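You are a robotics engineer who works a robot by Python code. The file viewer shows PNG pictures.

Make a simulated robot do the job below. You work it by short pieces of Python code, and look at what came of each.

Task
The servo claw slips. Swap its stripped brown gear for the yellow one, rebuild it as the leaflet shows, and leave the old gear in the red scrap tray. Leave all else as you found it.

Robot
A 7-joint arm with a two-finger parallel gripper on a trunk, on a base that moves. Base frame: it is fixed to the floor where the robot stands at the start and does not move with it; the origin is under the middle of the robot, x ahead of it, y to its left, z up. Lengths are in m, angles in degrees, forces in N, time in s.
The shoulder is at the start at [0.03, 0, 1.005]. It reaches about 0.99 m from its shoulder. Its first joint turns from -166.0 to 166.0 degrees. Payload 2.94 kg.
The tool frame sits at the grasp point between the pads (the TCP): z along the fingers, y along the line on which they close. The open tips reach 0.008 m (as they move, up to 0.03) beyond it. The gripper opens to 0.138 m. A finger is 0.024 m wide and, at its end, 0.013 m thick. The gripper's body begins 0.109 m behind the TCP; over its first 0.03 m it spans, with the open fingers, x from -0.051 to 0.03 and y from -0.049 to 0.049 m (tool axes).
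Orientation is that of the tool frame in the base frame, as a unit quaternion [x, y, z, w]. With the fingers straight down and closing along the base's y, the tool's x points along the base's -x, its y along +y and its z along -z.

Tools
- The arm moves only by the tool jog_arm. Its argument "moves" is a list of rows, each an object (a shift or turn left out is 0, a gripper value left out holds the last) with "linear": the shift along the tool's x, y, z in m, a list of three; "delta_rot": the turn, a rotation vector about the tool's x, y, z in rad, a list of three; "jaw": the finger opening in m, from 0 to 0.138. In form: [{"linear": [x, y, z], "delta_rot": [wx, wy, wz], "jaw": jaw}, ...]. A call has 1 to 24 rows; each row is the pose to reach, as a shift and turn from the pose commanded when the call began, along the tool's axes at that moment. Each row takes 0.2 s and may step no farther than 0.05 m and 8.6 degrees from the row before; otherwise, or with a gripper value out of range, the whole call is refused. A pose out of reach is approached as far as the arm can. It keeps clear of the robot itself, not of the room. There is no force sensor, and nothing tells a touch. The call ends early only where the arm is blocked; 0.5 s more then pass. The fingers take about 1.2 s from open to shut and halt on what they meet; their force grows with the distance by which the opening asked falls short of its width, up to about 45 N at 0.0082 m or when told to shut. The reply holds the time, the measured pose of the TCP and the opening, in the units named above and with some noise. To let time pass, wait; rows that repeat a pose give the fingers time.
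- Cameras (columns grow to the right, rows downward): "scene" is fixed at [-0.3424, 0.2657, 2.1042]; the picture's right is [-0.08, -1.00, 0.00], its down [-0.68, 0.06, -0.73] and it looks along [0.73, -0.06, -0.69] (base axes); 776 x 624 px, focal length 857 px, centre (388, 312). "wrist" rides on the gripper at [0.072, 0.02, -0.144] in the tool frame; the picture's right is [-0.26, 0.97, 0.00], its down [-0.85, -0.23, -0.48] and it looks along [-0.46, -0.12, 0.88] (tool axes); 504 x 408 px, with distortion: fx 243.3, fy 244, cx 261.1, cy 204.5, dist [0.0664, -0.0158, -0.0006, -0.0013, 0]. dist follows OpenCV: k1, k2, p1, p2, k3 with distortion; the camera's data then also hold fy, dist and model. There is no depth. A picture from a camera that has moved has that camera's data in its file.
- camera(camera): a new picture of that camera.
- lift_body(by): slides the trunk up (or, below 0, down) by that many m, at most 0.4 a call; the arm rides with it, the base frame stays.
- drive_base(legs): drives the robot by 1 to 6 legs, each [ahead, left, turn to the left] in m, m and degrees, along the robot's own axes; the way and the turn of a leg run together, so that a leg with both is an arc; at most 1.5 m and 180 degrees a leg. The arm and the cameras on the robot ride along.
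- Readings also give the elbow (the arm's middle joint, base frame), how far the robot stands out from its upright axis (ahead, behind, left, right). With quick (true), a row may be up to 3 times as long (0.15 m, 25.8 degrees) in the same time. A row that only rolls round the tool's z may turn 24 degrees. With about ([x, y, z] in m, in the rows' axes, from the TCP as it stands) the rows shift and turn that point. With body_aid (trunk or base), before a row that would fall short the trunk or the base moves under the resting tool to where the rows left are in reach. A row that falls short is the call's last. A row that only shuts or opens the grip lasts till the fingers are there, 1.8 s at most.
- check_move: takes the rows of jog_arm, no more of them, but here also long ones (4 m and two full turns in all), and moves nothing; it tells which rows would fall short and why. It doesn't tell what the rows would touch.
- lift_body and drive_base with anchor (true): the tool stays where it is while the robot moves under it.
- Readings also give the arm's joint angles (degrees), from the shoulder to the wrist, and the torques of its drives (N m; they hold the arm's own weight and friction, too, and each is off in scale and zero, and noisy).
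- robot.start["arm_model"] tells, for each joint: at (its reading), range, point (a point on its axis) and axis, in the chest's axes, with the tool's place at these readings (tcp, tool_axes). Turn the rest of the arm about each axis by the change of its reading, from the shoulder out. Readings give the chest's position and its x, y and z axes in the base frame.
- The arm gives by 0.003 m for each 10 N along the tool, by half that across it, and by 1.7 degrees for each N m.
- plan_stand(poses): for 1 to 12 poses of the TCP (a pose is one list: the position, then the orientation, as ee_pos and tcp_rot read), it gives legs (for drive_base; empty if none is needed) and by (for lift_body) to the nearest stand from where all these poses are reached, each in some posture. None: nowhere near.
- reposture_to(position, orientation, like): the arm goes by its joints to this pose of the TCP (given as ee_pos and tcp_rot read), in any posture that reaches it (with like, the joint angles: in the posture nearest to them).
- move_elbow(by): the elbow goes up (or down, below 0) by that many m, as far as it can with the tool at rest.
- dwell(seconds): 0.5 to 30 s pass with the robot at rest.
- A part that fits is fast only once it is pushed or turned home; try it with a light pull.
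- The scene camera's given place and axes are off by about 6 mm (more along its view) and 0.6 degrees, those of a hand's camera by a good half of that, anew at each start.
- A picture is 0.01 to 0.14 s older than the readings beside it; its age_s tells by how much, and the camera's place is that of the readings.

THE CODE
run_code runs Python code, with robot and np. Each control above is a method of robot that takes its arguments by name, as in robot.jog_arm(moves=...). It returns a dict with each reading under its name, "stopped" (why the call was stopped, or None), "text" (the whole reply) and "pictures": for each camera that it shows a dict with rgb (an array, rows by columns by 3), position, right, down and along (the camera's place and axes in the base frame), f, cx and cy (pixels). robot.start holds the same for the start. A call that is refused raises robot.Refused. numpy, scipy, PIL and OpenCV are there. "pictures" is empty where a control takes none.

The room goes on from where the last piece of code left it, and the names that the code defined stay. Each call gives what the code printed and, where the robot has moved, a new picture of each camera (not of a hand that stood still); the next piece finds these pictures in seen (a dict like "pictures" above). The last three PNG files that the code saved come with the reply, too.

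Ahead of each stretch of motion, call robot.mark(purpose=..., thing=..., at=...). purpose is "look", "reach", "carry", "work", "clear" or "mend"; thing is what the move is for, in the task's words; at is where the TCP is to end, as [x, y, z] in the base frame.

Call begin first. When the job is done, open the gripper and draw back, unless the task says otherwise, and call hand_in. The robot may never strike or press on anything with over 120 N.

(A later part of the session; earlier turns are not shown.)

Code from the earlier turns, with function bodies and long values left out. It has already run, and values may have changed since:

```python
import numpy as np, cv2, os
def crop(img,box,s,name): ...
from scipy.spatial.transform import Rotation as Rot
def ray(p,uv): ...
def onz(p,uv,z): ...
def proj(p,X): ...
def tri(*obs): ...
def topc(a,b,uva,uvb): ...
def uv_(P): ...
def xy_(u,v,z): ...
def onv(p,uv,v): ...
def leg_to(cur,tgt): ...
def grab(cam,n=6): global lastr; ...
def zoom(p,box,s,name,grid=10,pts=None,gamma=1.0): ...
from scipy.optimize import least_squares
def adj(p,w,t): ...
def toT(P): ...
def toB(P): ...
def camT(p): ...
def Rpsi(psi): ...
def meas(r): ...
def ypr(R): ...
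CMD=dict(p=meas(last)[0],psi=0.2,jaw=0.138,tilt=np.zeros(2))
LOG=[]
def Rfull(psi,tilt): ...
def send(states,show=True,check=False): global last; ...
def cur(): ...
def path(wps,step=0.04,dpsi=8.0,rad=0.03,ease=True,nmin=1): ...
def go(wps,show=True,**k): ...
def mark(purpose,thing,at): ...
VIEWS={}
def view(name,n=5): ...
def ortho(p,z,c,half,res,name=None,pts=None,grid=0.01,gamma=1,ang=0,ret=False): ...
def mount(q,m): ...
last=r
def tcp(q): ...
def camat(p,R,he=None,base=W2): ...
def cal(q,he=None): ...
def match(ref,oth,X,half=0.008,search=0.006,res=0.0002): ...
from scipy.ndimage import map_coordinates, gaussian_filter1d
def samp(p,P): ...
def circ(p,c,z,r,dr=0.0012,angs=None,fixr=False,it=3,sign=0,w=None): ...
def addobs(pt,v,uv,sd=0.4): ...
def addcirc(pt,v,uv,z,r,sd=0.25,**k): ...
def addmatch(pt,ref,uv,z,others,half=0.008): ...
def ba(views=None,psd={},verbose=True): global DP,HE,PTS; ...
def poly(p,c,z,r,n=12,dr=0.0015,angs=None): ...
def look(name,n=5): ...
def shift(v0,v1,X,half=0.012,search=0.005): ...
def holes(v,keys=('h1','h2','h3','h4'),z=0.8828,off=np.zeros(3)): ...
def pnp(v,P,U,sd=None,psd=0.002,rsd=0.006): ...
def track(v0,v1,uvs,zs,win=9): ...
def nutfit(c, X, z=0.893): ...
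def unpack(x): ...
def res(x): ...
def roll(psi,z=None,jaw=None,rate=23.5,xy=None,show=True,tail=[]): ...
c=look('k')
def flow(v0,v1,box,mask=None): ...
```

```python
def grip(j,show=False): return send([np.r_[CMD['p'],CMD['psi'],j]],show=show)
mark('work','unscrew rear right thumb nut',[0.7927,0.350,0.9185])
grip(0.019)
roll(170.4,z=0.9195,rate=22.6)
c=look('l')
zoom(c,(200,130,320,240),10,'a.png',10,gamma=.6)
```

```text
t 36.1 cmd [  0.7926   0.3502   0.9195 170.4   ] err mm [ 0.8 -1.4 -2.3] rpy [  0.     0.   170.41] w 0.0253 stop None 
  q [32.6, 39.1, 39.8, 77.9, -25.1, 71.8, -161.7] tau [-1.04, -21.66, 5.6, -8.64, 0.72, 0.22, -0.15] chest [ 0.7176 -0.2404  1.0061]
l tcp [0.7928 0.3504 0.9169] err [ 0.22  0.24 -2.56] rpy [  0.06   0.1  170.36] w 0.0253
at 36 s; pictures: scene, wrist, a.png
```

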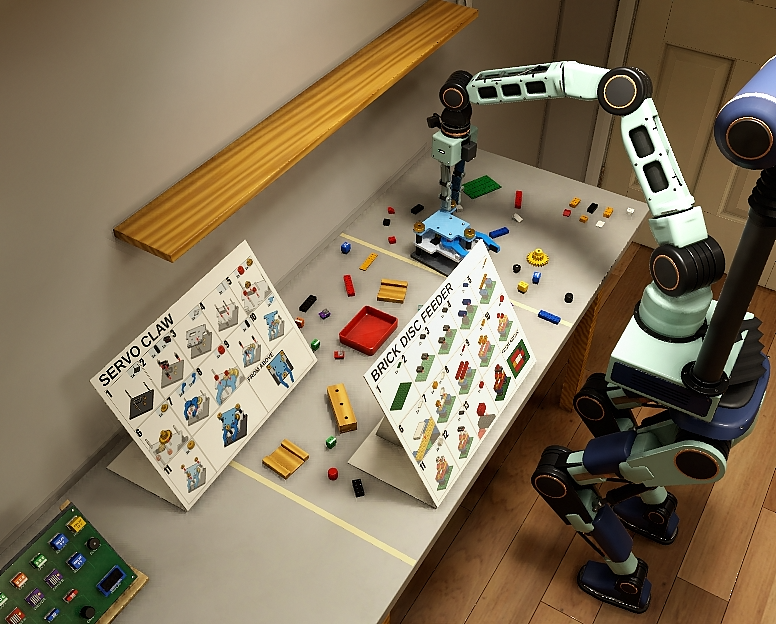

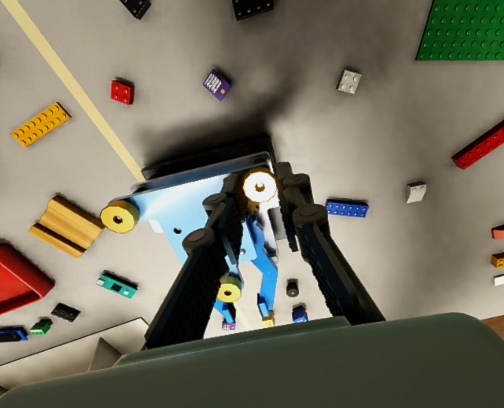

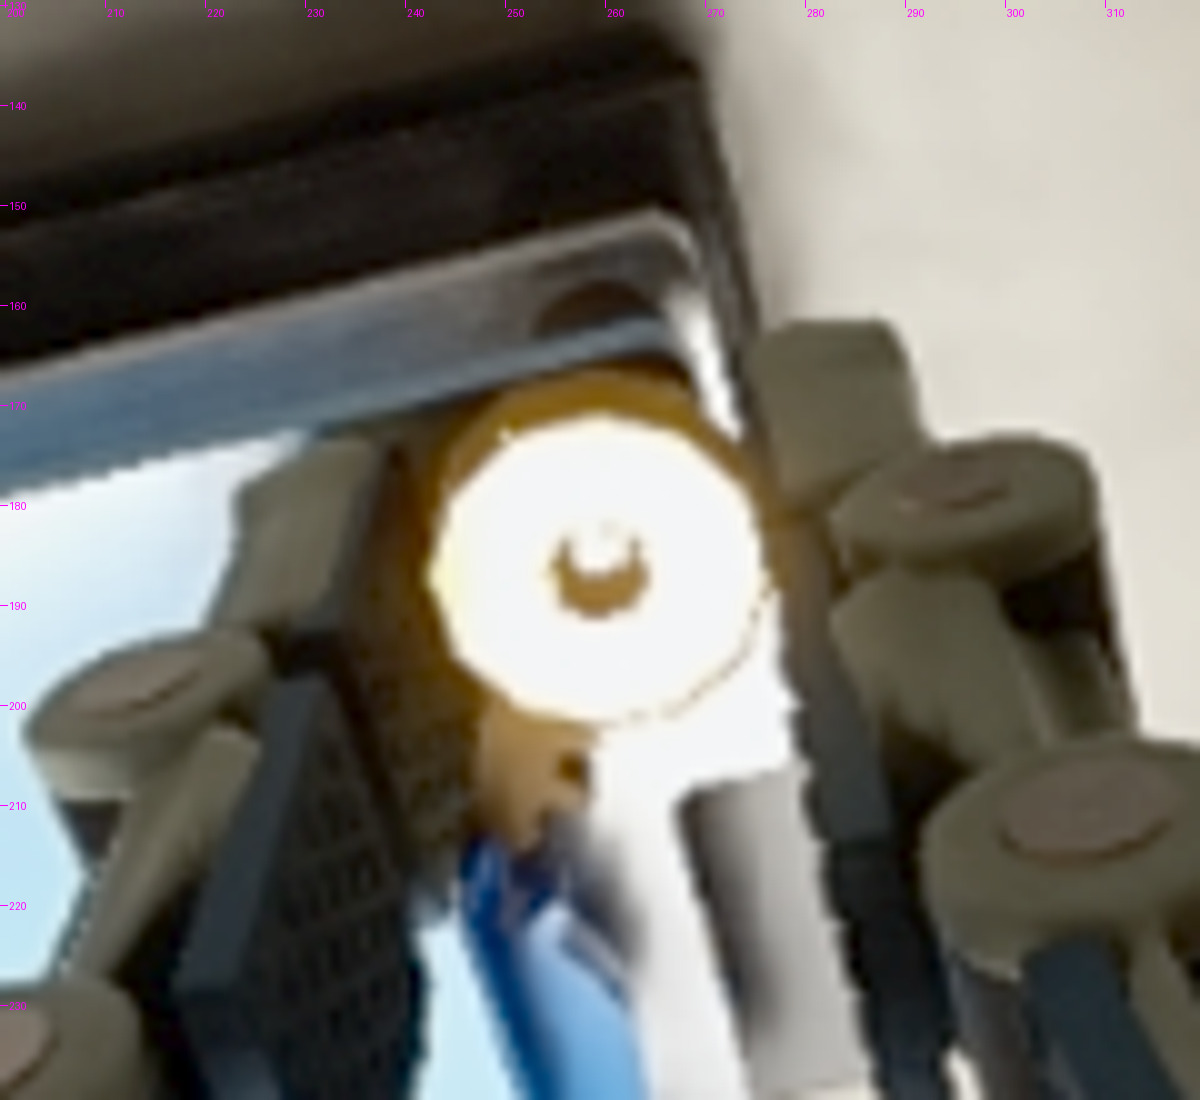

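```python
def rollrows(c0,psi,z=None,xy=None,rate=23.7):
    n=int(np.ceil(abs(psi-c0[3])/rate));st=[]
    for i in range(1,n+1):
        s=np.array(c0,float);s[3]=c0[3]+(psi-c0[3])*i/n
        if z is not None:s[2]=c0[2]+(z-c0[2])*i/n
        if xy is not None:s[:2]=c0[:2]+(np.array(xy)-c0[:2])*i/n
        st.append(s)
    return st
def rewind(psi,z,xy=None,jo=0.036,jc=0.019):
    s=cur();s[4]=jo;st=[s]+rollrows(s,psi,z,xy);e=st[-1].copy();e[4]=jc
    send(st+[e],show=False)
def zerr(name):
    c=look(name,3);return ((tcp(VIEWS[name])[0][2]+meas(last)[0][2])/2-CMD['p'][2])*1000
turned=615
rewind(-159.6,0.9155+0.0008*turned/360)
turned+=330
send(rollrows(cur(),170.4,0.9155+0.0008*turned/360+0.0025))
print(zerr('m'))
zoom(cal('m'),(200,130,320,240),10,'a.png',10,gamma=.6)
```

```text
t 43.9 cmd [  0.7926   0.3502   0.9201 170.4   ] err mm [ 0.3 -1.3 -1.7] rpy [  0.3    0.13 170.41] w 0.0259 stop None 
  q [32.6, 39.4, 40.1, 77.4, -25.5, 72.6, -161.4] tau [-0.59, -21.77, 5.72, -7.69, 0.57, 0.29, -0.13] chest [ 0.717  -0.2415  1.0061]
m tcp [0.7941 0.3488 0.9174] err [ 1.46 -1.45 -2.69] rpy [  0.32   0.27 170.32] w 0.0259
-2.193828610939752
at 44 s; pictures: scene, wrist, a.png
```

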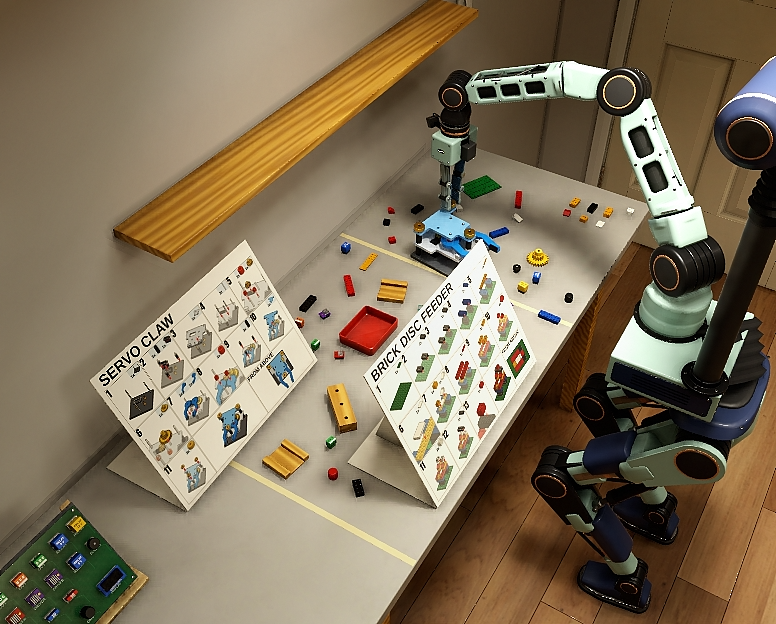

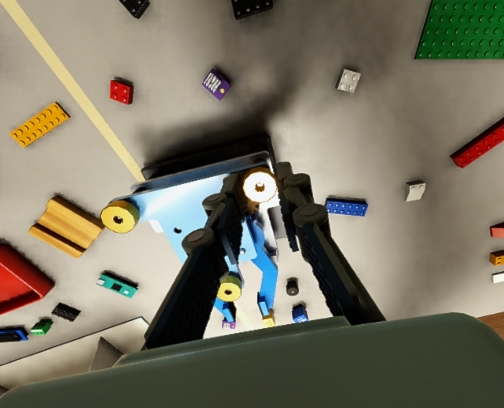

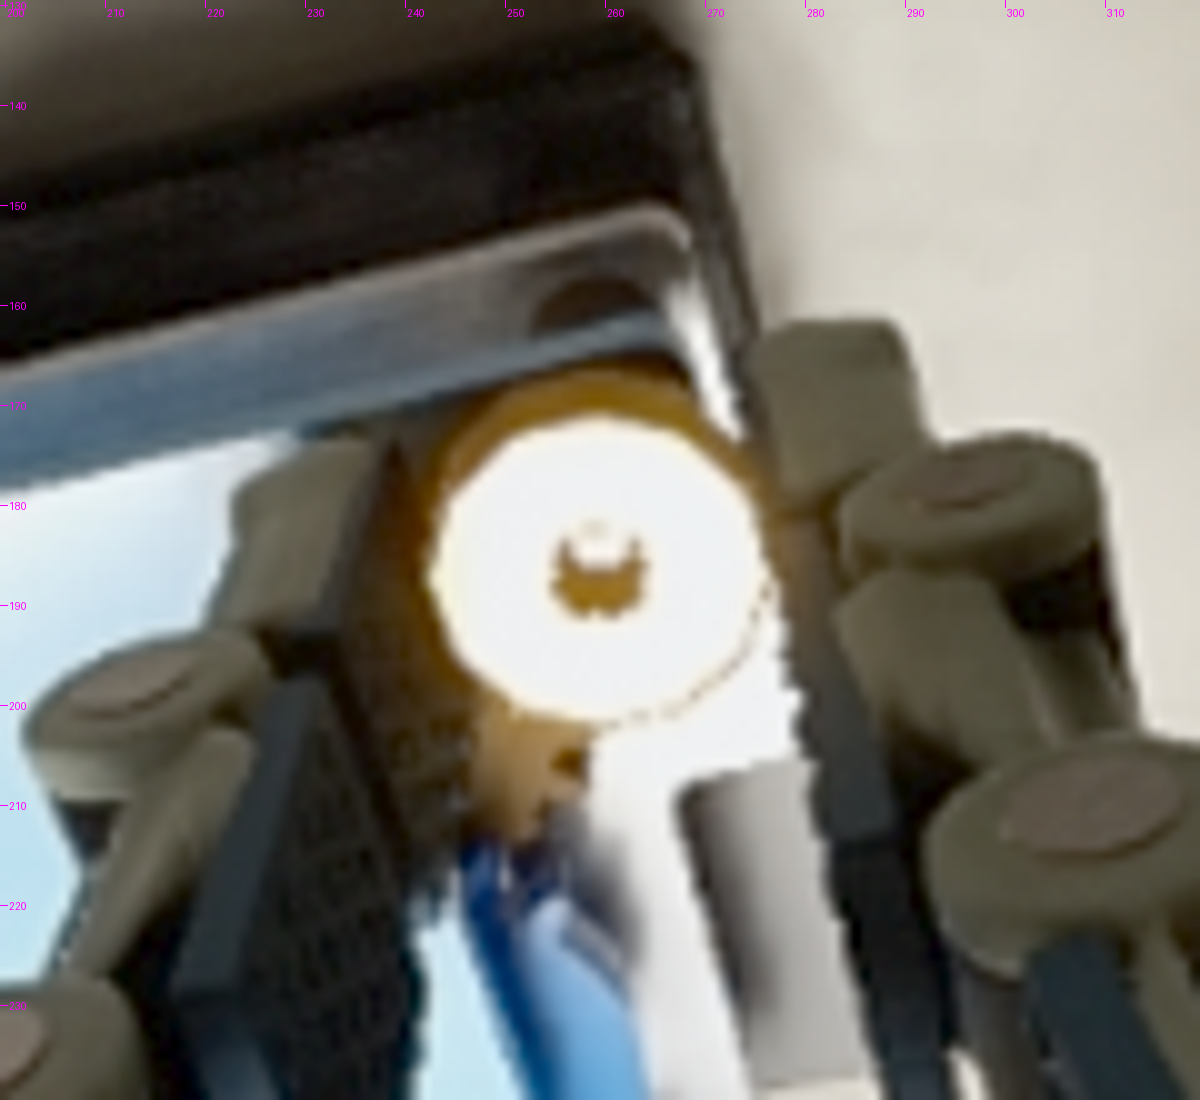

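```python
def rel(v0,v1):
    n=flow(v0,v1,(246,168,272,176));p=flow(v0,v1,(248,147,272,165));return (n-p).round(2)
print('l->m',rel('l','m'))
prev='m'
for i in range(3):
    rewind(-159.6,0.9155+0.0008*turned/360)
    turned+=330
    send(rollrows(cur(),170.4,0.9155+0.0008*turned/360+0.0025),show=False)
    nm='n%d'%turned;e=zerr(nm);print(turned,e,last['joint torques'],rel(prev,nm));prev=nm
    if e>-1.2:break
zoom(cal(nm),(200,130,320,240),10,'a.png',10,gamma=.6)
```

```text
l->m [0.27 0.6 ]
n1275 tcp [0.7918 0.3514 0.9181] err [-0.8   1.24 -2.7 ] rpy [ -0.07  -0.05 170.34] w 0.0257
1275 -2.9184925489788016 [0.62, -22.75, 4.27, -9.84, -0.23, 0.27, -0.18] [-0.16  0.  ]
n1605 tcp [0.7915 0.3506 0.9208] err [-1.11  0.38 -0.75] rpy [ -0.16  -0.05 170.49] w 0.0257
1605 -0.7068976760971069 [-0.44, -17.55, 3.3, -7.06, 0.01, 0.03, -0.12] [-1.07  0.61]
at 60 s; pictures: scene, wrist, a.png
```

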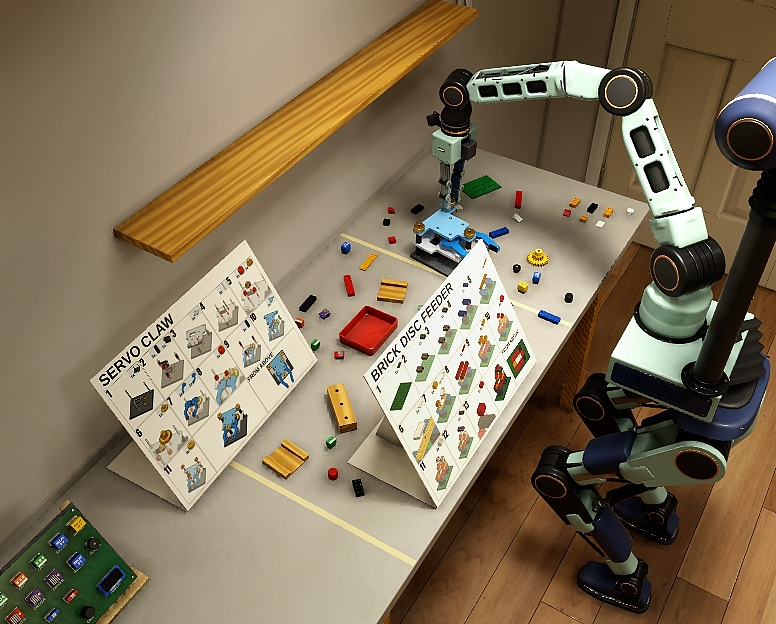

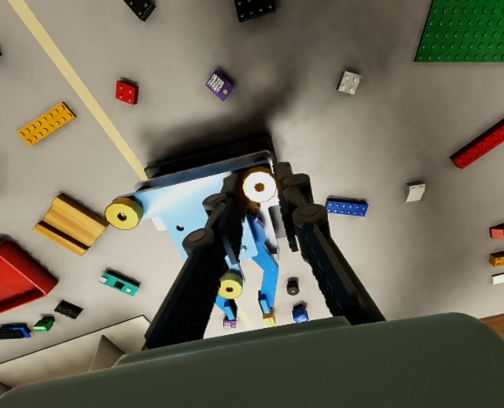

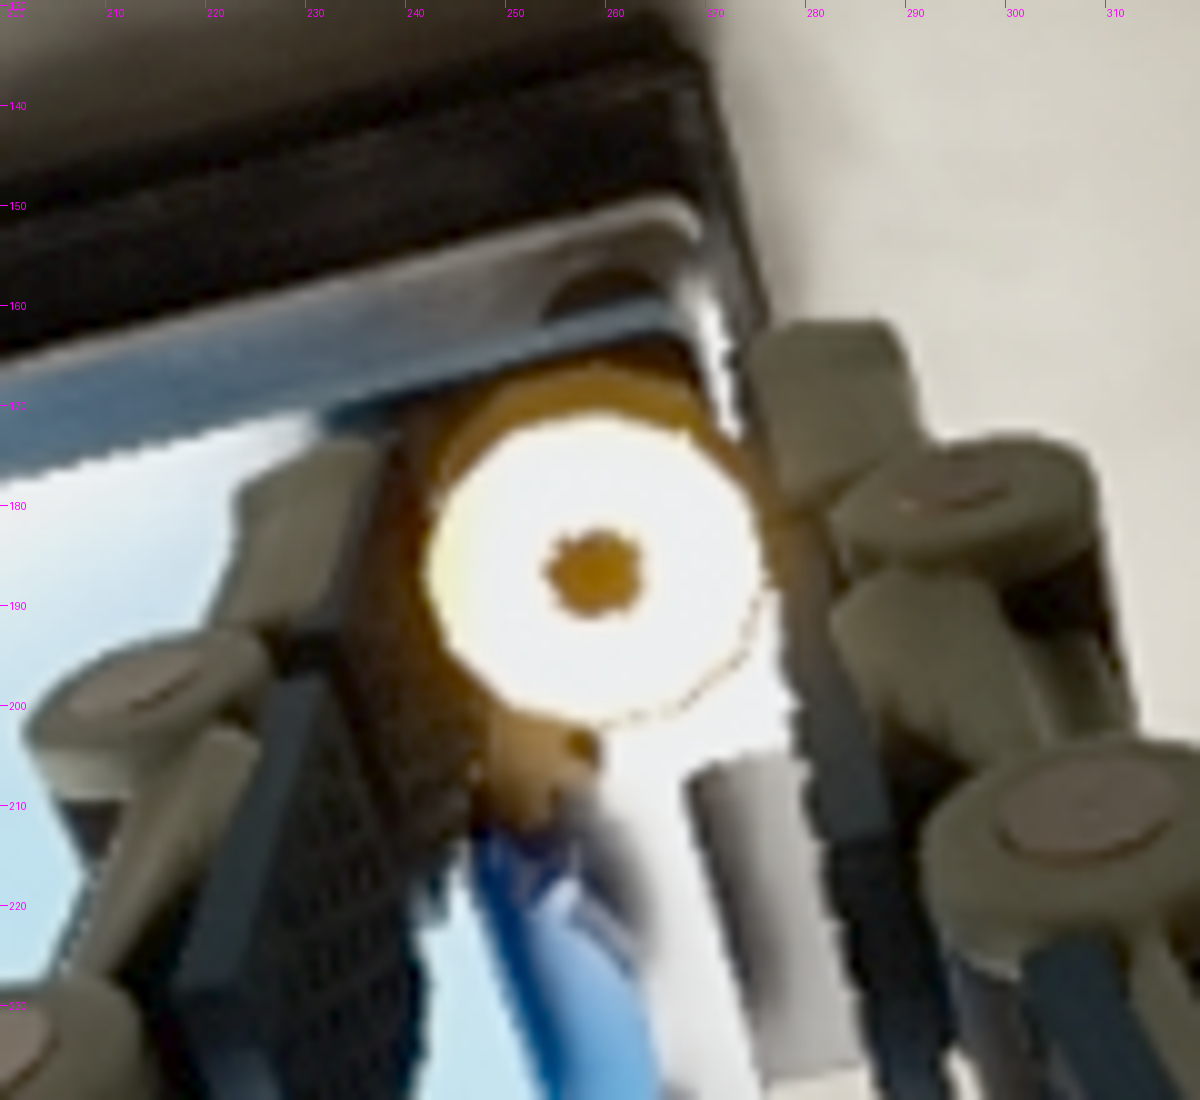

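```python
X=onz(cal('a'),(345.5,268),0.798)
for v in('g','i','w2'):
    m,s=match(cal('a'),cal(v),X,0.012,0.006);print(v,s,None if m is None else tri((cal('a'),(345.5,268)),(cal(v),m)))
N2P=np.array([0.905,0.33])
mark('carry','rear right thumb nut',[*N2P,0.831])
go([[None,None,0.945],[0.86,0.338,0.945],[*N2P,0.90],[*N2P,0.838]],step=0.03,rad=0.02)
c=look('o')
zoom(c,(180,110,340,270),7,'a.png',10,gamma=.7)
```

```text
g 0.9858679 (array([0.6596, 0.5771, 0.7963]), [0.59, 0.59])
i 0.98751646 (array([0.6599, 0.5769, 0.7977]), [0.29, 0.29])
w2 0 None
t 62.2 cmd [  0.905   0.33    0.838 170.4  ] err mm [ 2.8 -1.3  0.4] rpy [ -0.11   0.04 170.45] w 0.0257 stop None 
  q [42.9, 45.1, 37.5, 81.1, -28.9, 63.4, -170.9] tau [0.73, -19.56, 4.32, -6.07, 0.16, 0.03, -0.17] chest [ 0.7173 -0.2423  1.0054]
o tcp [0.9073 0.3309 0.8393] err [2.27 0.87 1.34] rpy [ -0.08   0.18 170.24] w 0.0257
at 62 s; pictures: scene, wrist, a.png
```

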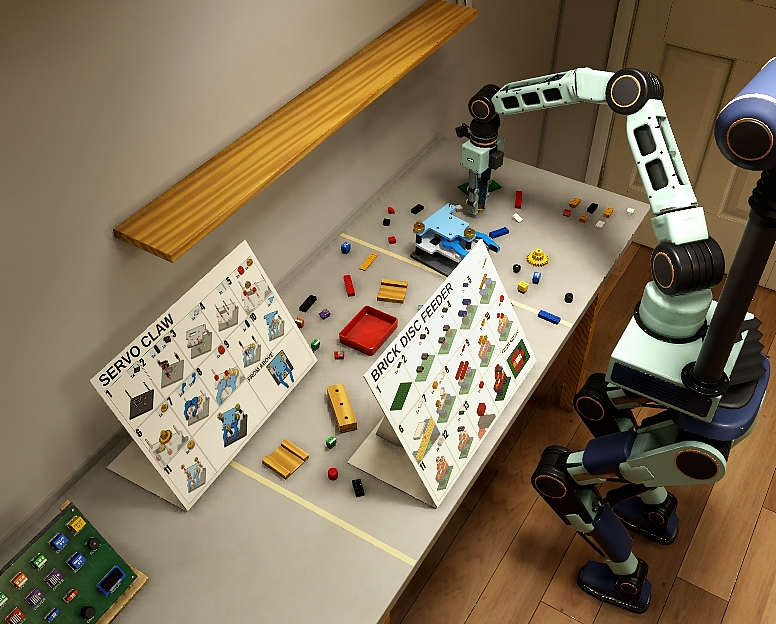

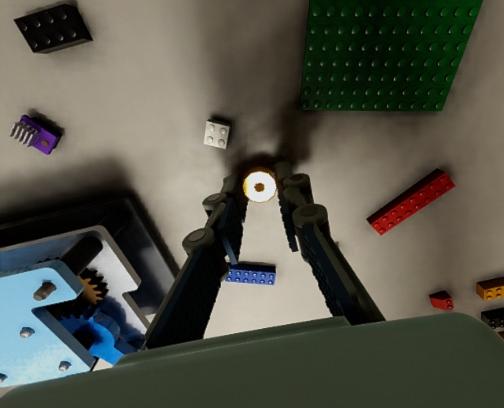

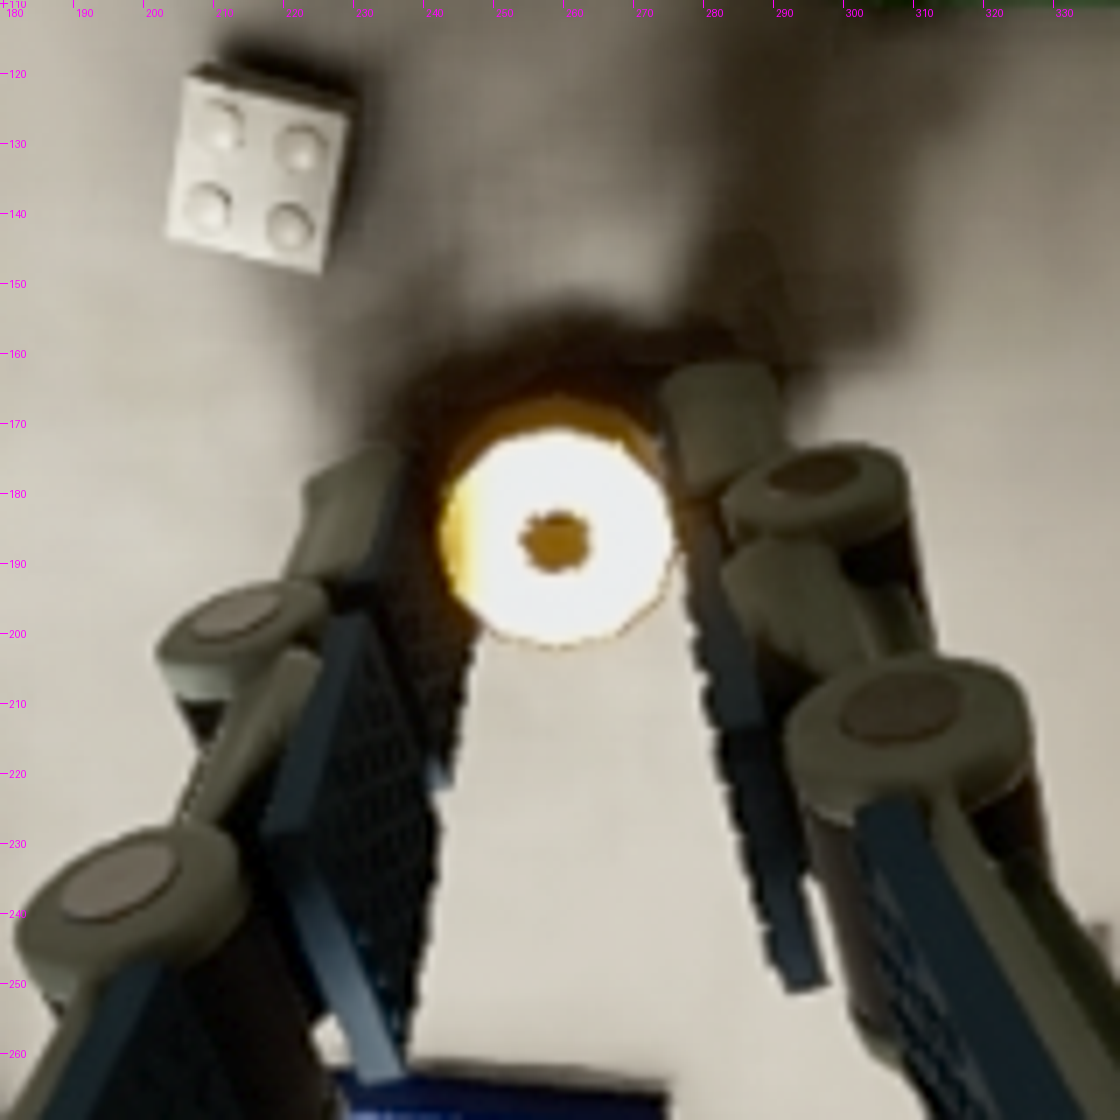

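```python
go([[*N2P,0.8288]],step=0.004)
print(zerr('p'))
zoom(cal('o'),(0,190,200,400),6,'a.png',10,gamma=.7)
```

```text
t 63.1 cmd [  0.905    0.33     0.8288 170.4   ] err mm [-0.5 -0.3  2.3] rpy [ -0.11   0.04 170.45] w 0.0257 stop None 
  q [42.7, 45.5, 37.2, 81.9, -29.2, 62.4, -170.3] tau [0.43, -17.54, 3.73, -5.56, 0.07, -0.1, -0.1] chest [ 0.7172 -0.2424  1.0054]
p tcp [0.9043 0.3309 0.8303] err [-0.66  0.93  1.47] rpy [ -0.1    0.03 170.27] w 0.0257
1.8853800207200289
at 63 s; pictures: scene, wrist, a.png
```

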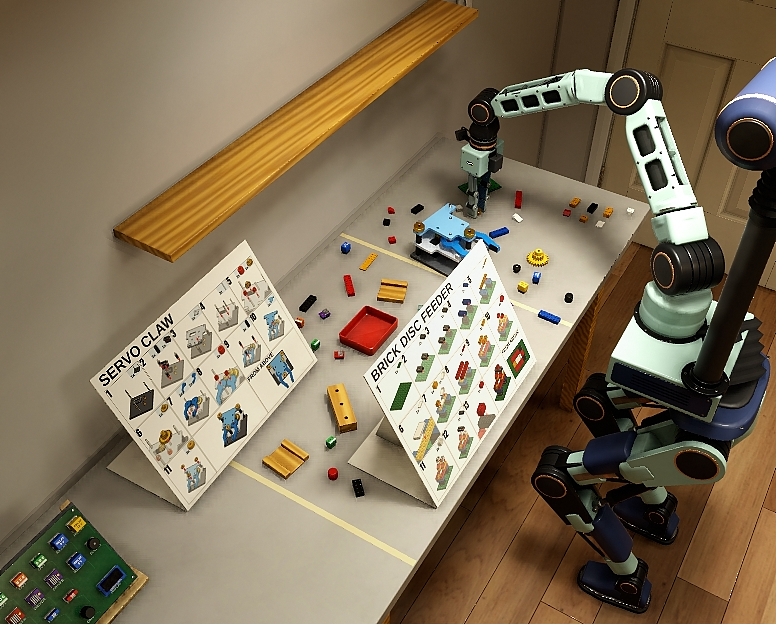

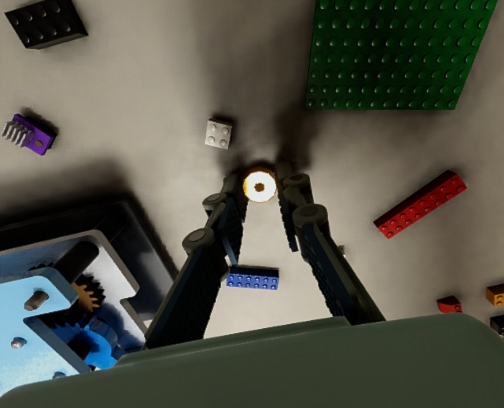

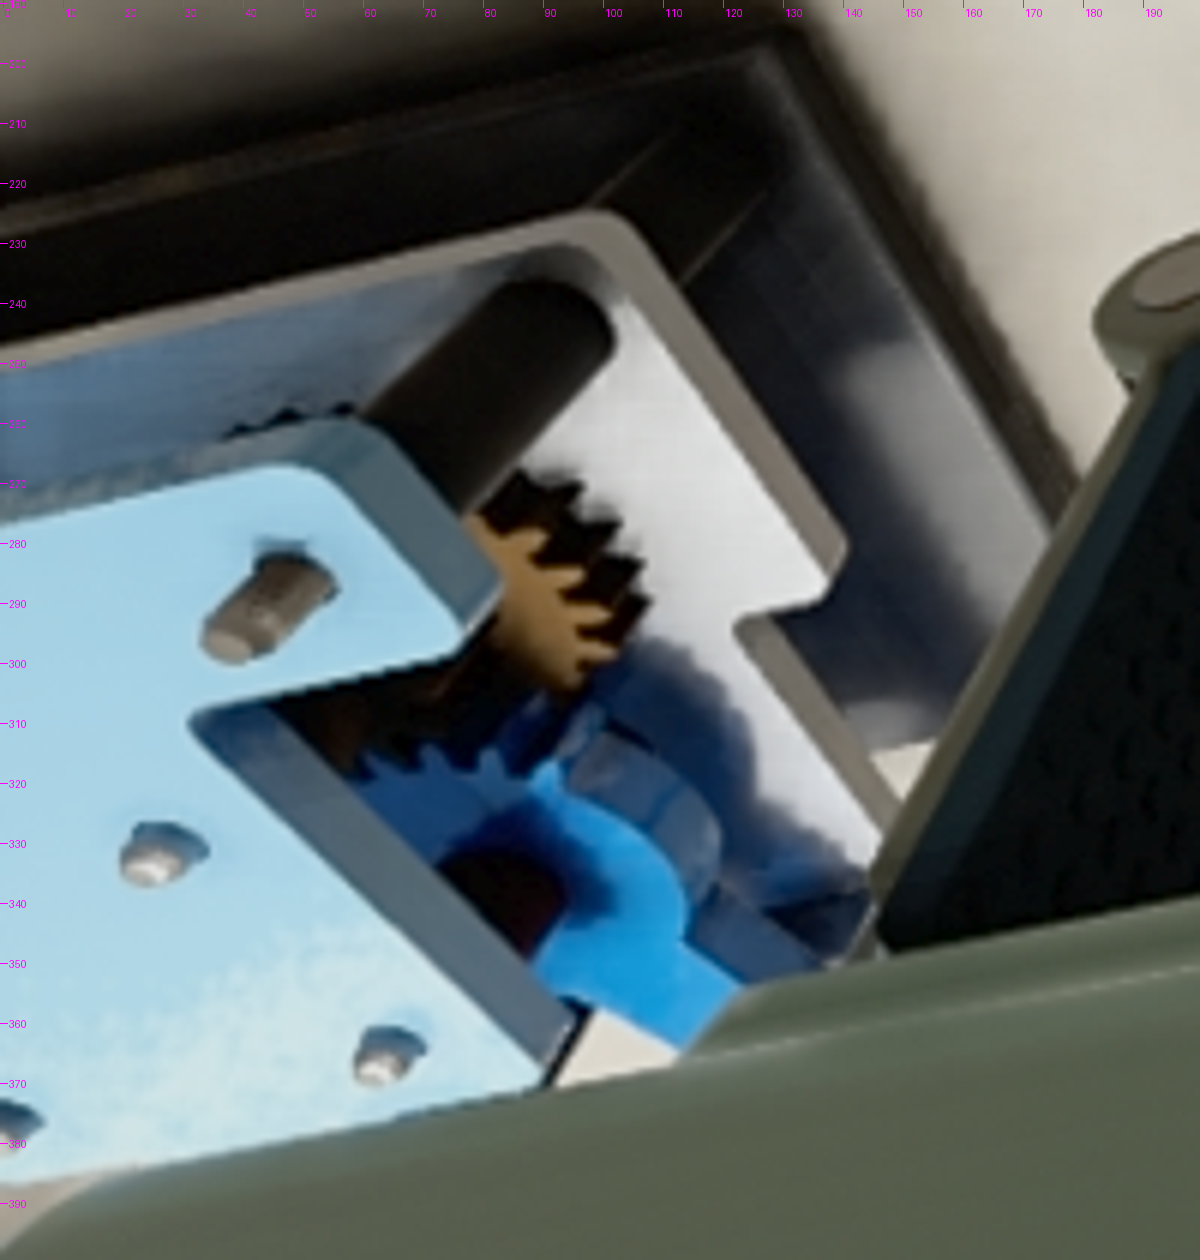

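```python
print([ (round(L['cmd'][3]),L['r']['joint angles'][6]) for L in LOG[-12:]])
PARK={'n2':dict(xy=N2P.copy(),psi=170.4,z=0.8305)}
mark('clear','rear right thumb nut',[*N2P,0.87])
send([[*N2P,0.8300,170.4,0.042]],show=False)
mark('reach','rear left thumb nut',[0.6785,0.369,0.94])
st=path([[*N2P,0.945,120],[0.6785,0.369,0.955,-150],[0.6785,0.369,0.94,-174.6]],step=0.03,dpsi=20,rad=0.025)
print(len(st));print(np.array(st).round(3))
try: send(st)
except robot.Refused as e: print(e)
```

```text
[(156, -147.5), (-145, 127.2), (-145, 127.5), (170, -161.7), (-160, 140.2), (170, -161.4), (-160, 140.7), (170, -161.4), (-160, 140.6), (170, -161.3), (170, -170.9), (170, -170.3)]
20
[[   0.905    0.33     0.844  164.06     0.042]
 [   0.905    0.33     0.873  151.381    0.042]
 [   0.905    0.33     0.902  138.702    0.042]
 [   0.903    0.33     0.931  124.351    0.042]
 [   0.892    0.332    0.944  105.064    0.042]
 [   0.876    0.335    0.946   85.777    0.042]
 [   0.86     0.338    0.947   66.49     0.042]
 [   0.844    0.341    0.948   47.203    0.042]
 [   0.828    0.343    0.948   27.915    0.042]
 [   0.812    0.346    0.949    8.628    0.042]
 [   0.795    0.349    0.95   -10.659    0.042]
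 [   0.779    0.352    0.951  -29.946    0.042]
 [   0.763    0.354    0.951  -49.233    0.042]
 [   0.747    0.357    0.952  -68.521    0.042]
 [   0.731    0.36     0.953  -87.808    0.042]
 [   0.714    0.363    0.953 -107.095    0.042]
 [   0.698    0.366    0.954 -126.382    0.042]
 [   0.683    0.368    0.954 -145.669    0.042]
 [   0.678    0.369    0.946 -164.956    0.042]
 [   0.678    0.369    0.94  -174.6      0.042]]
row 2 steps farther than a row can; nothing moved
at 64 s; pictures: scene, wrist
```

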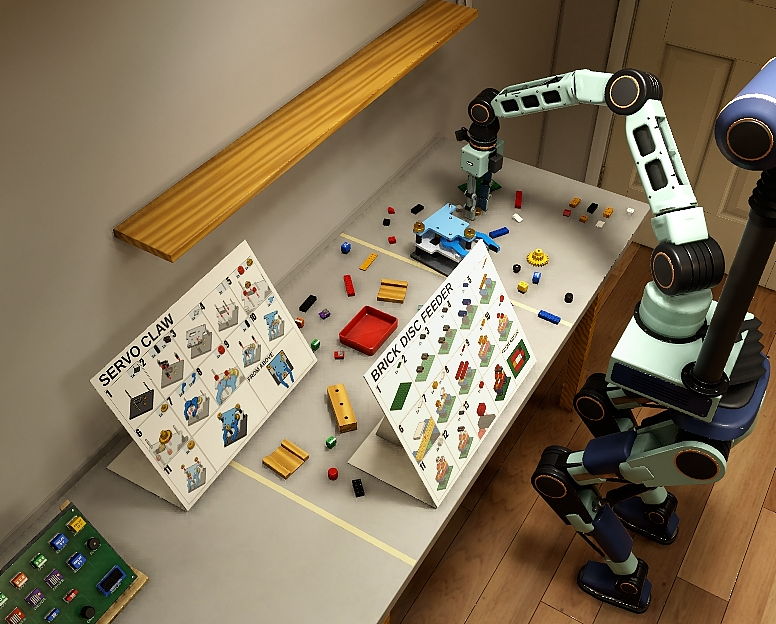

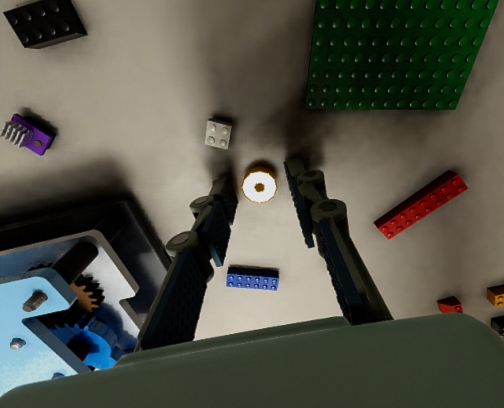

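```python
def send(states,show=True,check=False,quick=False):
    global last
    Rc=Rfull(CMD['psi'],CMD['tilt']);rows=[]
    for s in states:
        t=s[5:7] if len(s)>5 else CMD['tilt']
        rv=Rot.from_matrix(Rc.T@Rfull(s[3],t)).as_rotvec()
        rows.append(dict(linear=(Rc.T@(np.array(s[:3])-CMD['p'])).tolist(),delta_rot=rv.tolist(),jaw=float(np.clip(s[4],0,0.138))))
    if check: return robot.check_move(moves=rows)['text']
    r=robot.jog_arm(moves=rows,quick=True) if quick else robot.jog_arm(moves=rows);last=r
    s=states[-1];CMD.update(p=np.array(s[:3],float),psi=float(s[3]),jaw=float(s[4]))
    if len(s)>5: CMD['tilt']=np.array(s[5:7],float)
    p,R=meas(r);LOG.append(dict(cmd=np.r_[CMD['p'],CMD['psi'],CMD['jaw']],p=p,R=R,r={k:v for k,v in r.items() if k!='pictures'}))
    if show or r['stopped']: print('t',r['time_s'],'cmd',np.r_[CMD['p'],CMD['psi']],'err mm',((p-CMD['p'])*1000).round(1),'rpy',ypr(R).round(2),'w',r['width'],'stop',r['stopped'],'\n  q',r['joint angles'],'tau',r['joint torques'])
    if r['stopped']: print(r['text']);raise RuntimeError('stopped')
    return r
send(st,quick=True)
c=look('q');holes('q')
print(circ(c,PTS['n1'],0.893,0.0034,sign=1,dr=0.0012))
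zoom(c,(180,110,340,270),7,'a.png',10,gamma=.7)
```

```text
t 68.3 cmd [   0.6785    0.369     0.94   -174.6   ] err mm [ 0.5 -1.   2.3] rpy [   0.3    -0.17 -174.67] w 0.0414 stop None 
  q [-18.8, 37.6, -25.8, 70.7, 16.0, 75.4, 168.6] tau [0.59, -18.52, -1.9, -7.65, 0.0, -0.01, -0.14]
q tcp [0.6793 0.3694 0.9429] err [0.84 0.45 2.93] rpy [   0.14   -0.16 -174.81] w 0.0414
q h1 [ 1.52 -0.79] 8.4 0.26 1.0
q h2 [-0.77 -0.05] 7.5 0.4 0.88
q h3 [1.2  1.06] 7.4 0.22 1.0
q h4 [-0.18 -1.42] 6.5 0.16 0.81
(array([0.6785, 0.3689, 0.893 ]), np.float64(0.0018534996427950192), np.float64(0.00018831136945026425), np.float64(1.0))
at 68 s; pictures: scene, wrist, a.png
```

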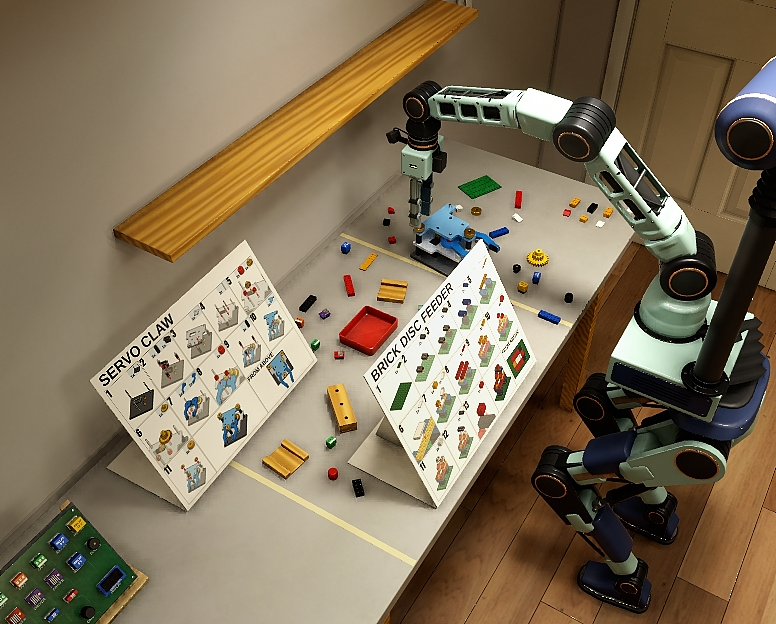

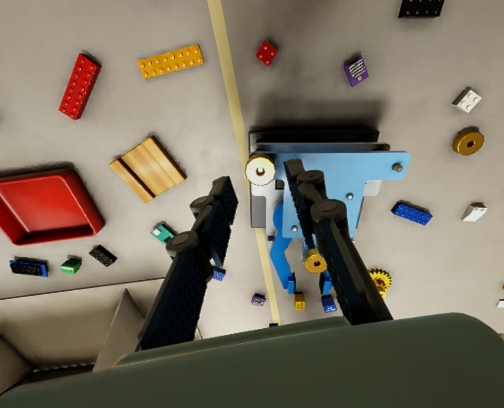

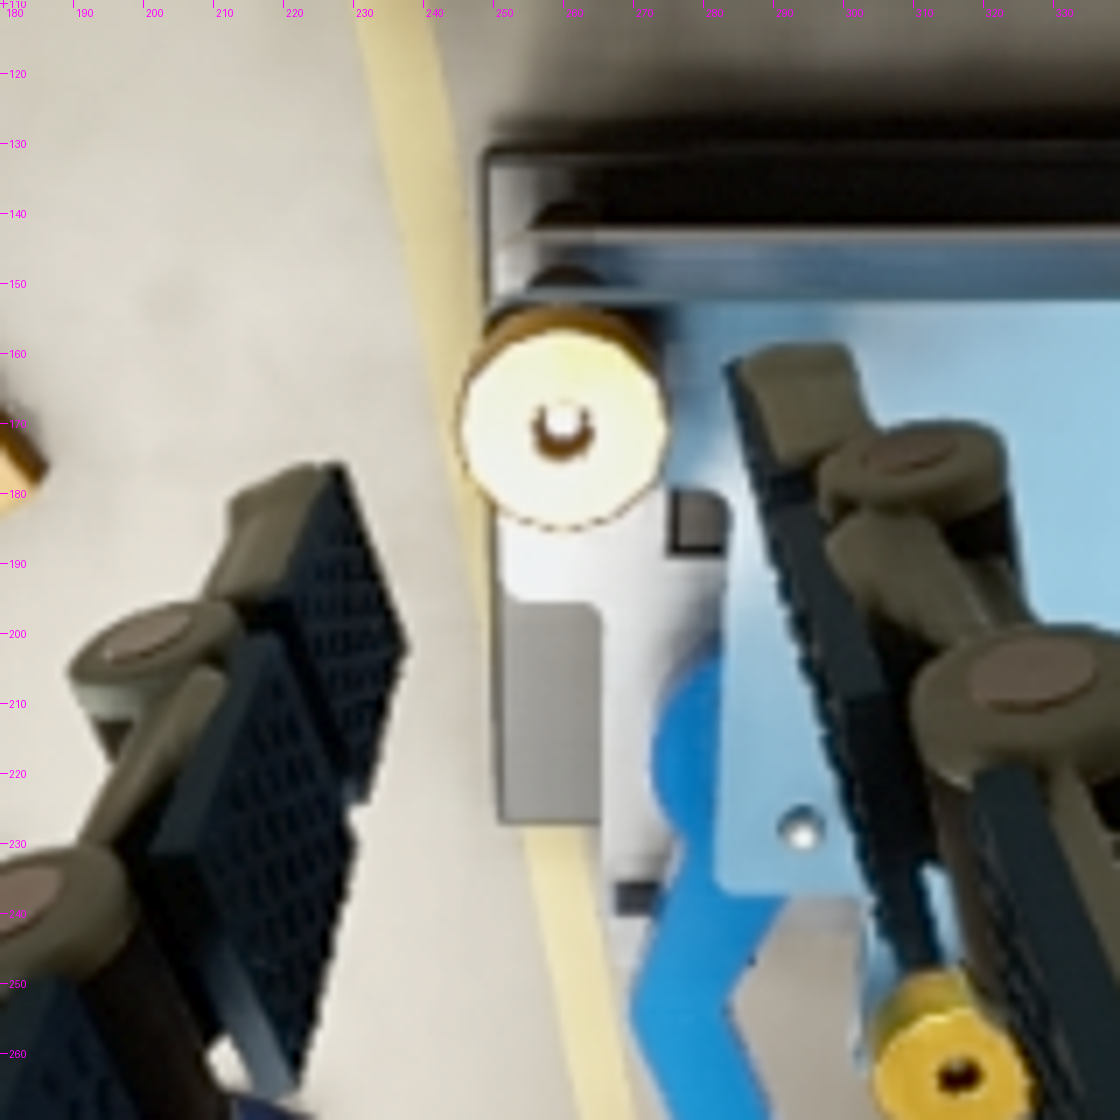

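```python
X=onz(c,(259.8,170.9),0.893);print(X, onz(c,(316,263),0.893), onz(c,(294,227.6),0.8828)-PTS['h3'])
N1=np.array([0.6788,0.3692])
mark('reach','rear left thumb nut',[*N1,0.9155])
send([[*N1,0.932,-174.6,0.040],[*N1,0.921,-174.6,0.038],[*N1,0.9155,-174.6,0.036],[*N1,0.9155,-174.6,0.019]])
c=look('r');print(circ(c,N1,0.893,0.0034,sign=1,dr=0.0009))
zoom(c,(200,130,320,240),8,'a.png',10,gamma=.7)
mark('work','unscrew rear left thumb nut',[*N1,0.9185])
turned=360
send(rollrows(cur(),185.4,0.9155+0.0008+0.0008))
print(zerr('s'))
```

```text
[0.6796 0.3711 0.893 ] [0.7195 0.2622 0.893 ] [ 0.0012  0.0016 -0.0002]
t 70.5 cmd [   0.6788    0.3692    0.9155 -174.6   ] err mm [1.2 0.5 0.8] rpy [   0.3    -0.17 -174.67] w 0.0258 stop None 
  q [-18.8, 38.8, -25.5, 73.1, 16.5, 71.9, 168.1] tau [-0.3, -18.87, -1.65, -8.33, 0.61, -0.46, -0.11]
r tcp [0.6788 0.3681 0.917 ] err [-0.01 -1.08  1.47] rpy [   0.26   -0.09 -174.83] w 0.0258
(array([0.6785, 0.3686, 0.893 ]), np.float64(0.003850509843887078), np.float64(0.0001344886114651913), np.float64(0.9791666666666666))
t 74.3 cmd [  0.6788   0.3692   0.9171 185.4   ] err mm [0.7 0.2 1. ] rpy [  -0.1     0.06 -174.67] w 0.0258 stop None 
  q [23.6, 44.3, 47.7, 73.3, -32.4, 75.9, -161.7] tau [-0.44, -18.15, 4.65, -6.81, -0.02, -0.39, -0.2]
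s tcp [0.6798 0.3683 0.9182] err [ 0.96 -0.9   1.14] rpy [  -0.      0.17 -174.86] w 0.0258
1.0679721233661787
at 74 s; pictures: scene, wrist, a.png
```

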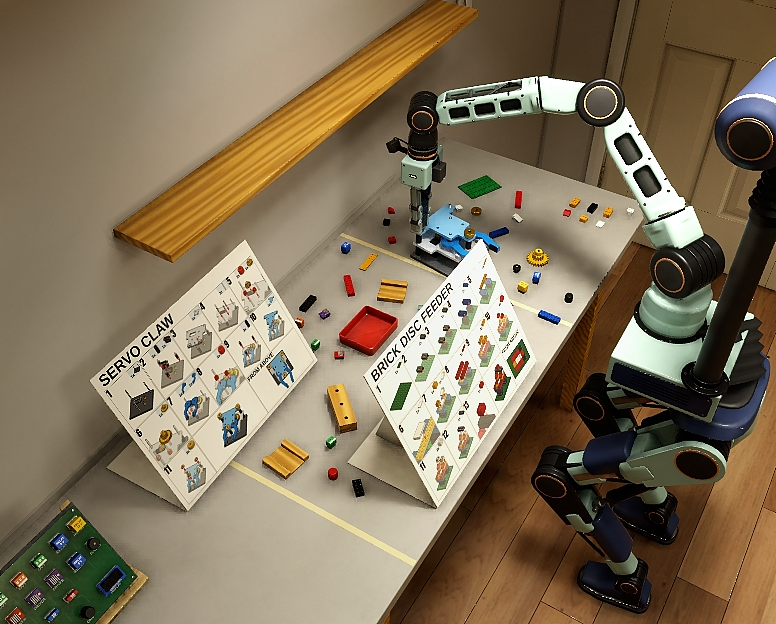

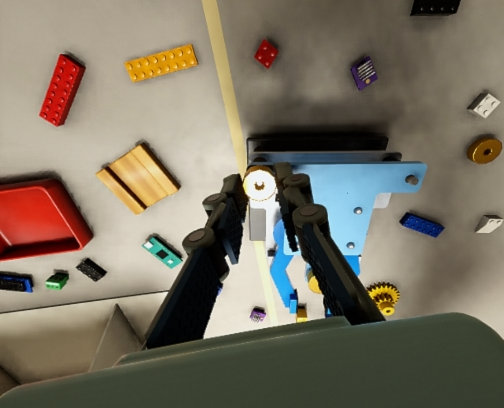

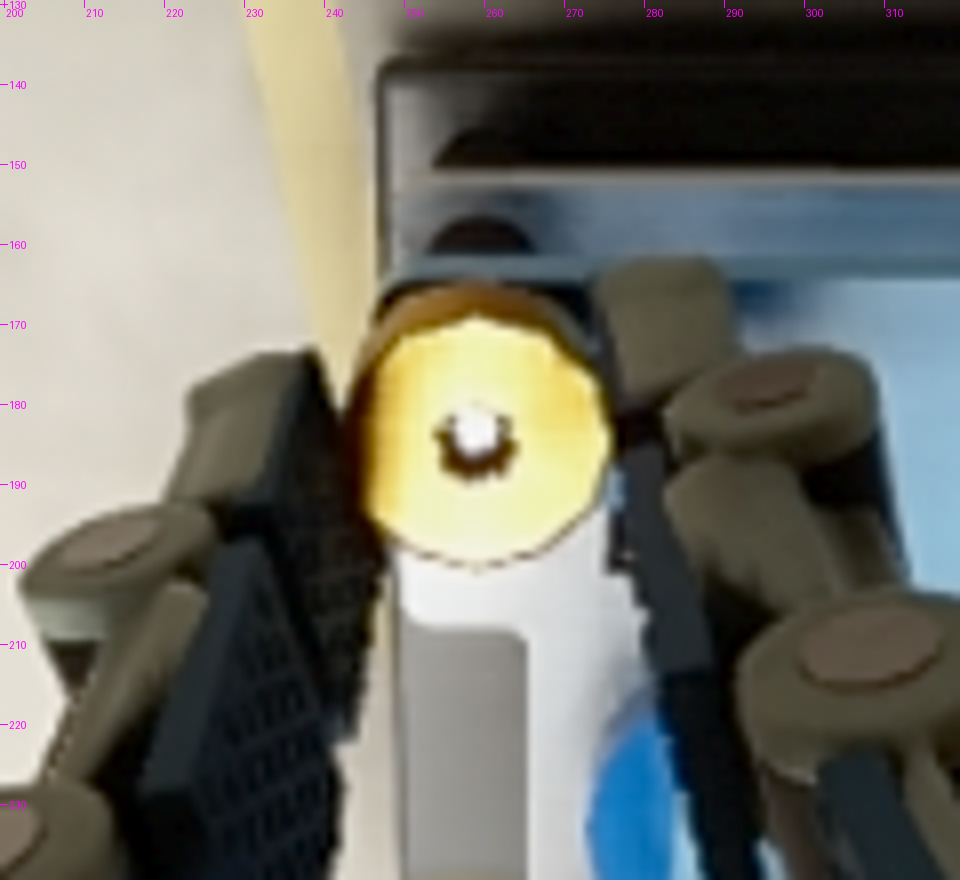

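```python
for i in range(3):
    rewind(-174.6,0.9155+0.0008*turned/360)
    zg=meas(last)[0][2]
    turned+=360
    send(rollrows(cur(),185.4,0.9155+0.0008*turned/360+(0.0032 if i==2 else 0.0012)),show=False)
    nm='s%d'%turned;e=zerr(nm);print(turned,zg,e,last['joint torques'])
zoom(cal(nm),(200,130,320,240),8,'a.png',10,gamma=.6)
```

```text
s720 tcp [0.6798 0.3682 0.9187] err [ 0.98 -0.99  0.41] rpy [  -0.05    0.11 -174.59] w 0.0258
720 0.9168 -0.047178903150757456 [-0.5, -18.65, 4.72, -7.2, -0.14, -0.59, -0.16]
s1080 tcp [0.6778 0.3704 0.9185] err [-1.04  1.24 -0.63] rpy [  -0.21   -0.1  -174.77] w 0.0258
1080 0.9157 -1.3135506060389934 [0.68, -21.2, 4.56, -8.22, -0.22, 0.04, -0.05]
s1440 tcp [0.6788 0.37   0.9192] err [ 0.04  0.83 -2.7 ] rpy [  -0.01   -0.02 -174.74] w 0.0258
1440 0.9183 -2.7497706774249897 [1.14, -23.34, 5.56, -8.81, -0.28, -0.26, -0.14]
at 101 s; pictures: scene, wrist, a.png
```

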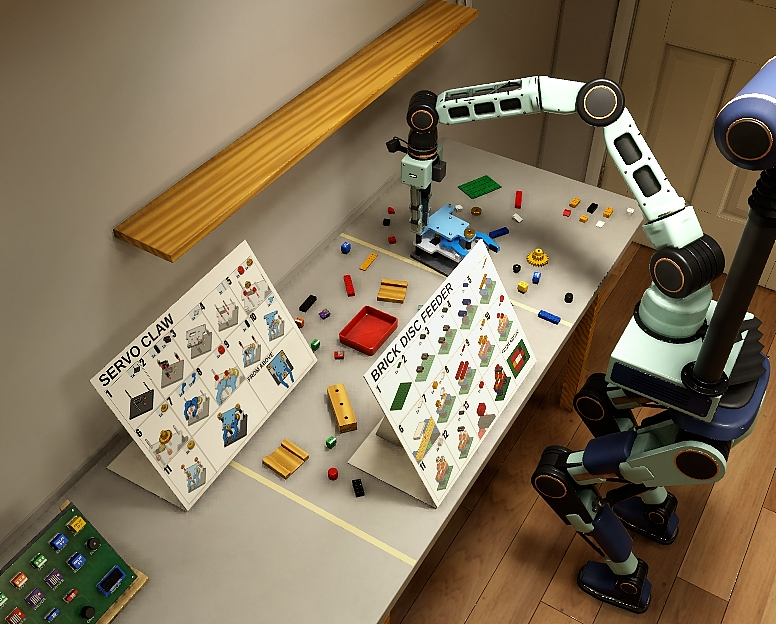

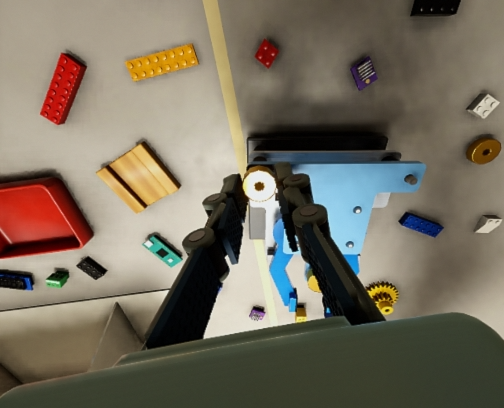

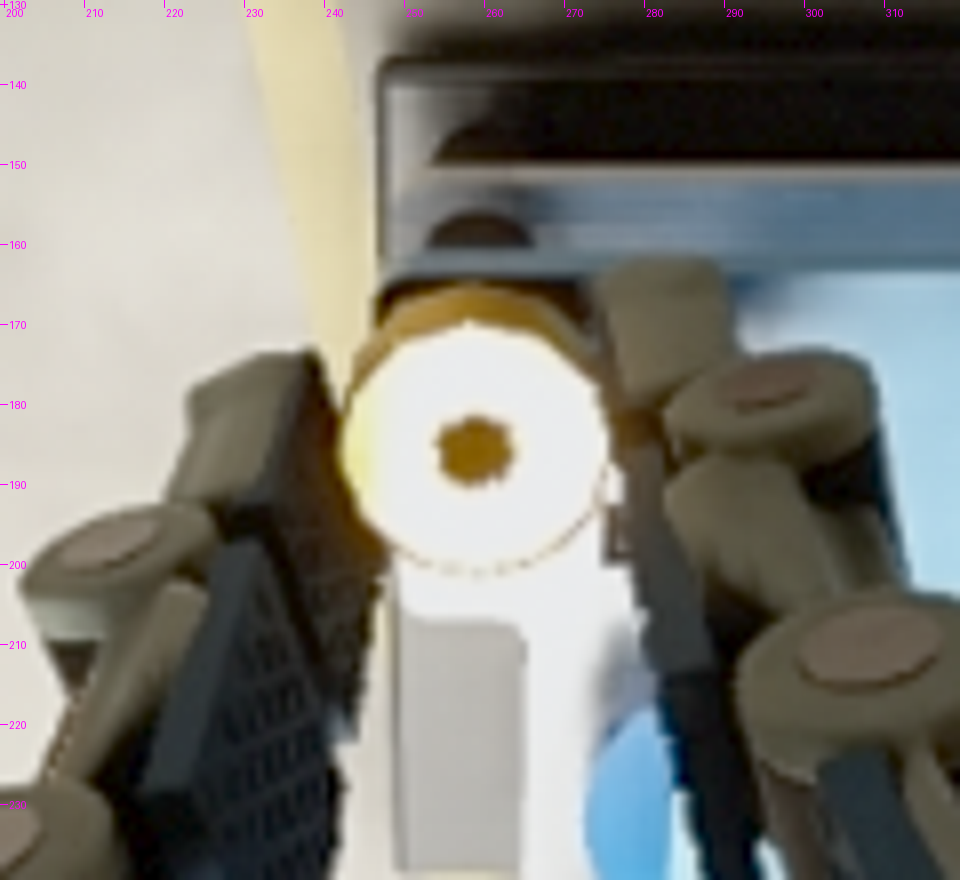

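```python
rewind(-54.6,0.9155+0.0008*turned/360)
turned+=180
send(rollrows(cur(),125.4,0.9155+0.0008*turned/360+0.0032),show=False)
nm='s%d'%turned;e=zerr(nm);print(turned,e,last['joint torques'])
```

```text
s1620 tcp [0.6799 0.3695 0.9242] err [1.12 0.32 1.86] rpy [  0.01   0.17 125.22] w 0.026
1620 1.0300158219889166 [-0.35, -18.73, 3.0, -6.98, 0.03, 0.06, -0.07]
at 107 s; pictures: scene, wrist
```

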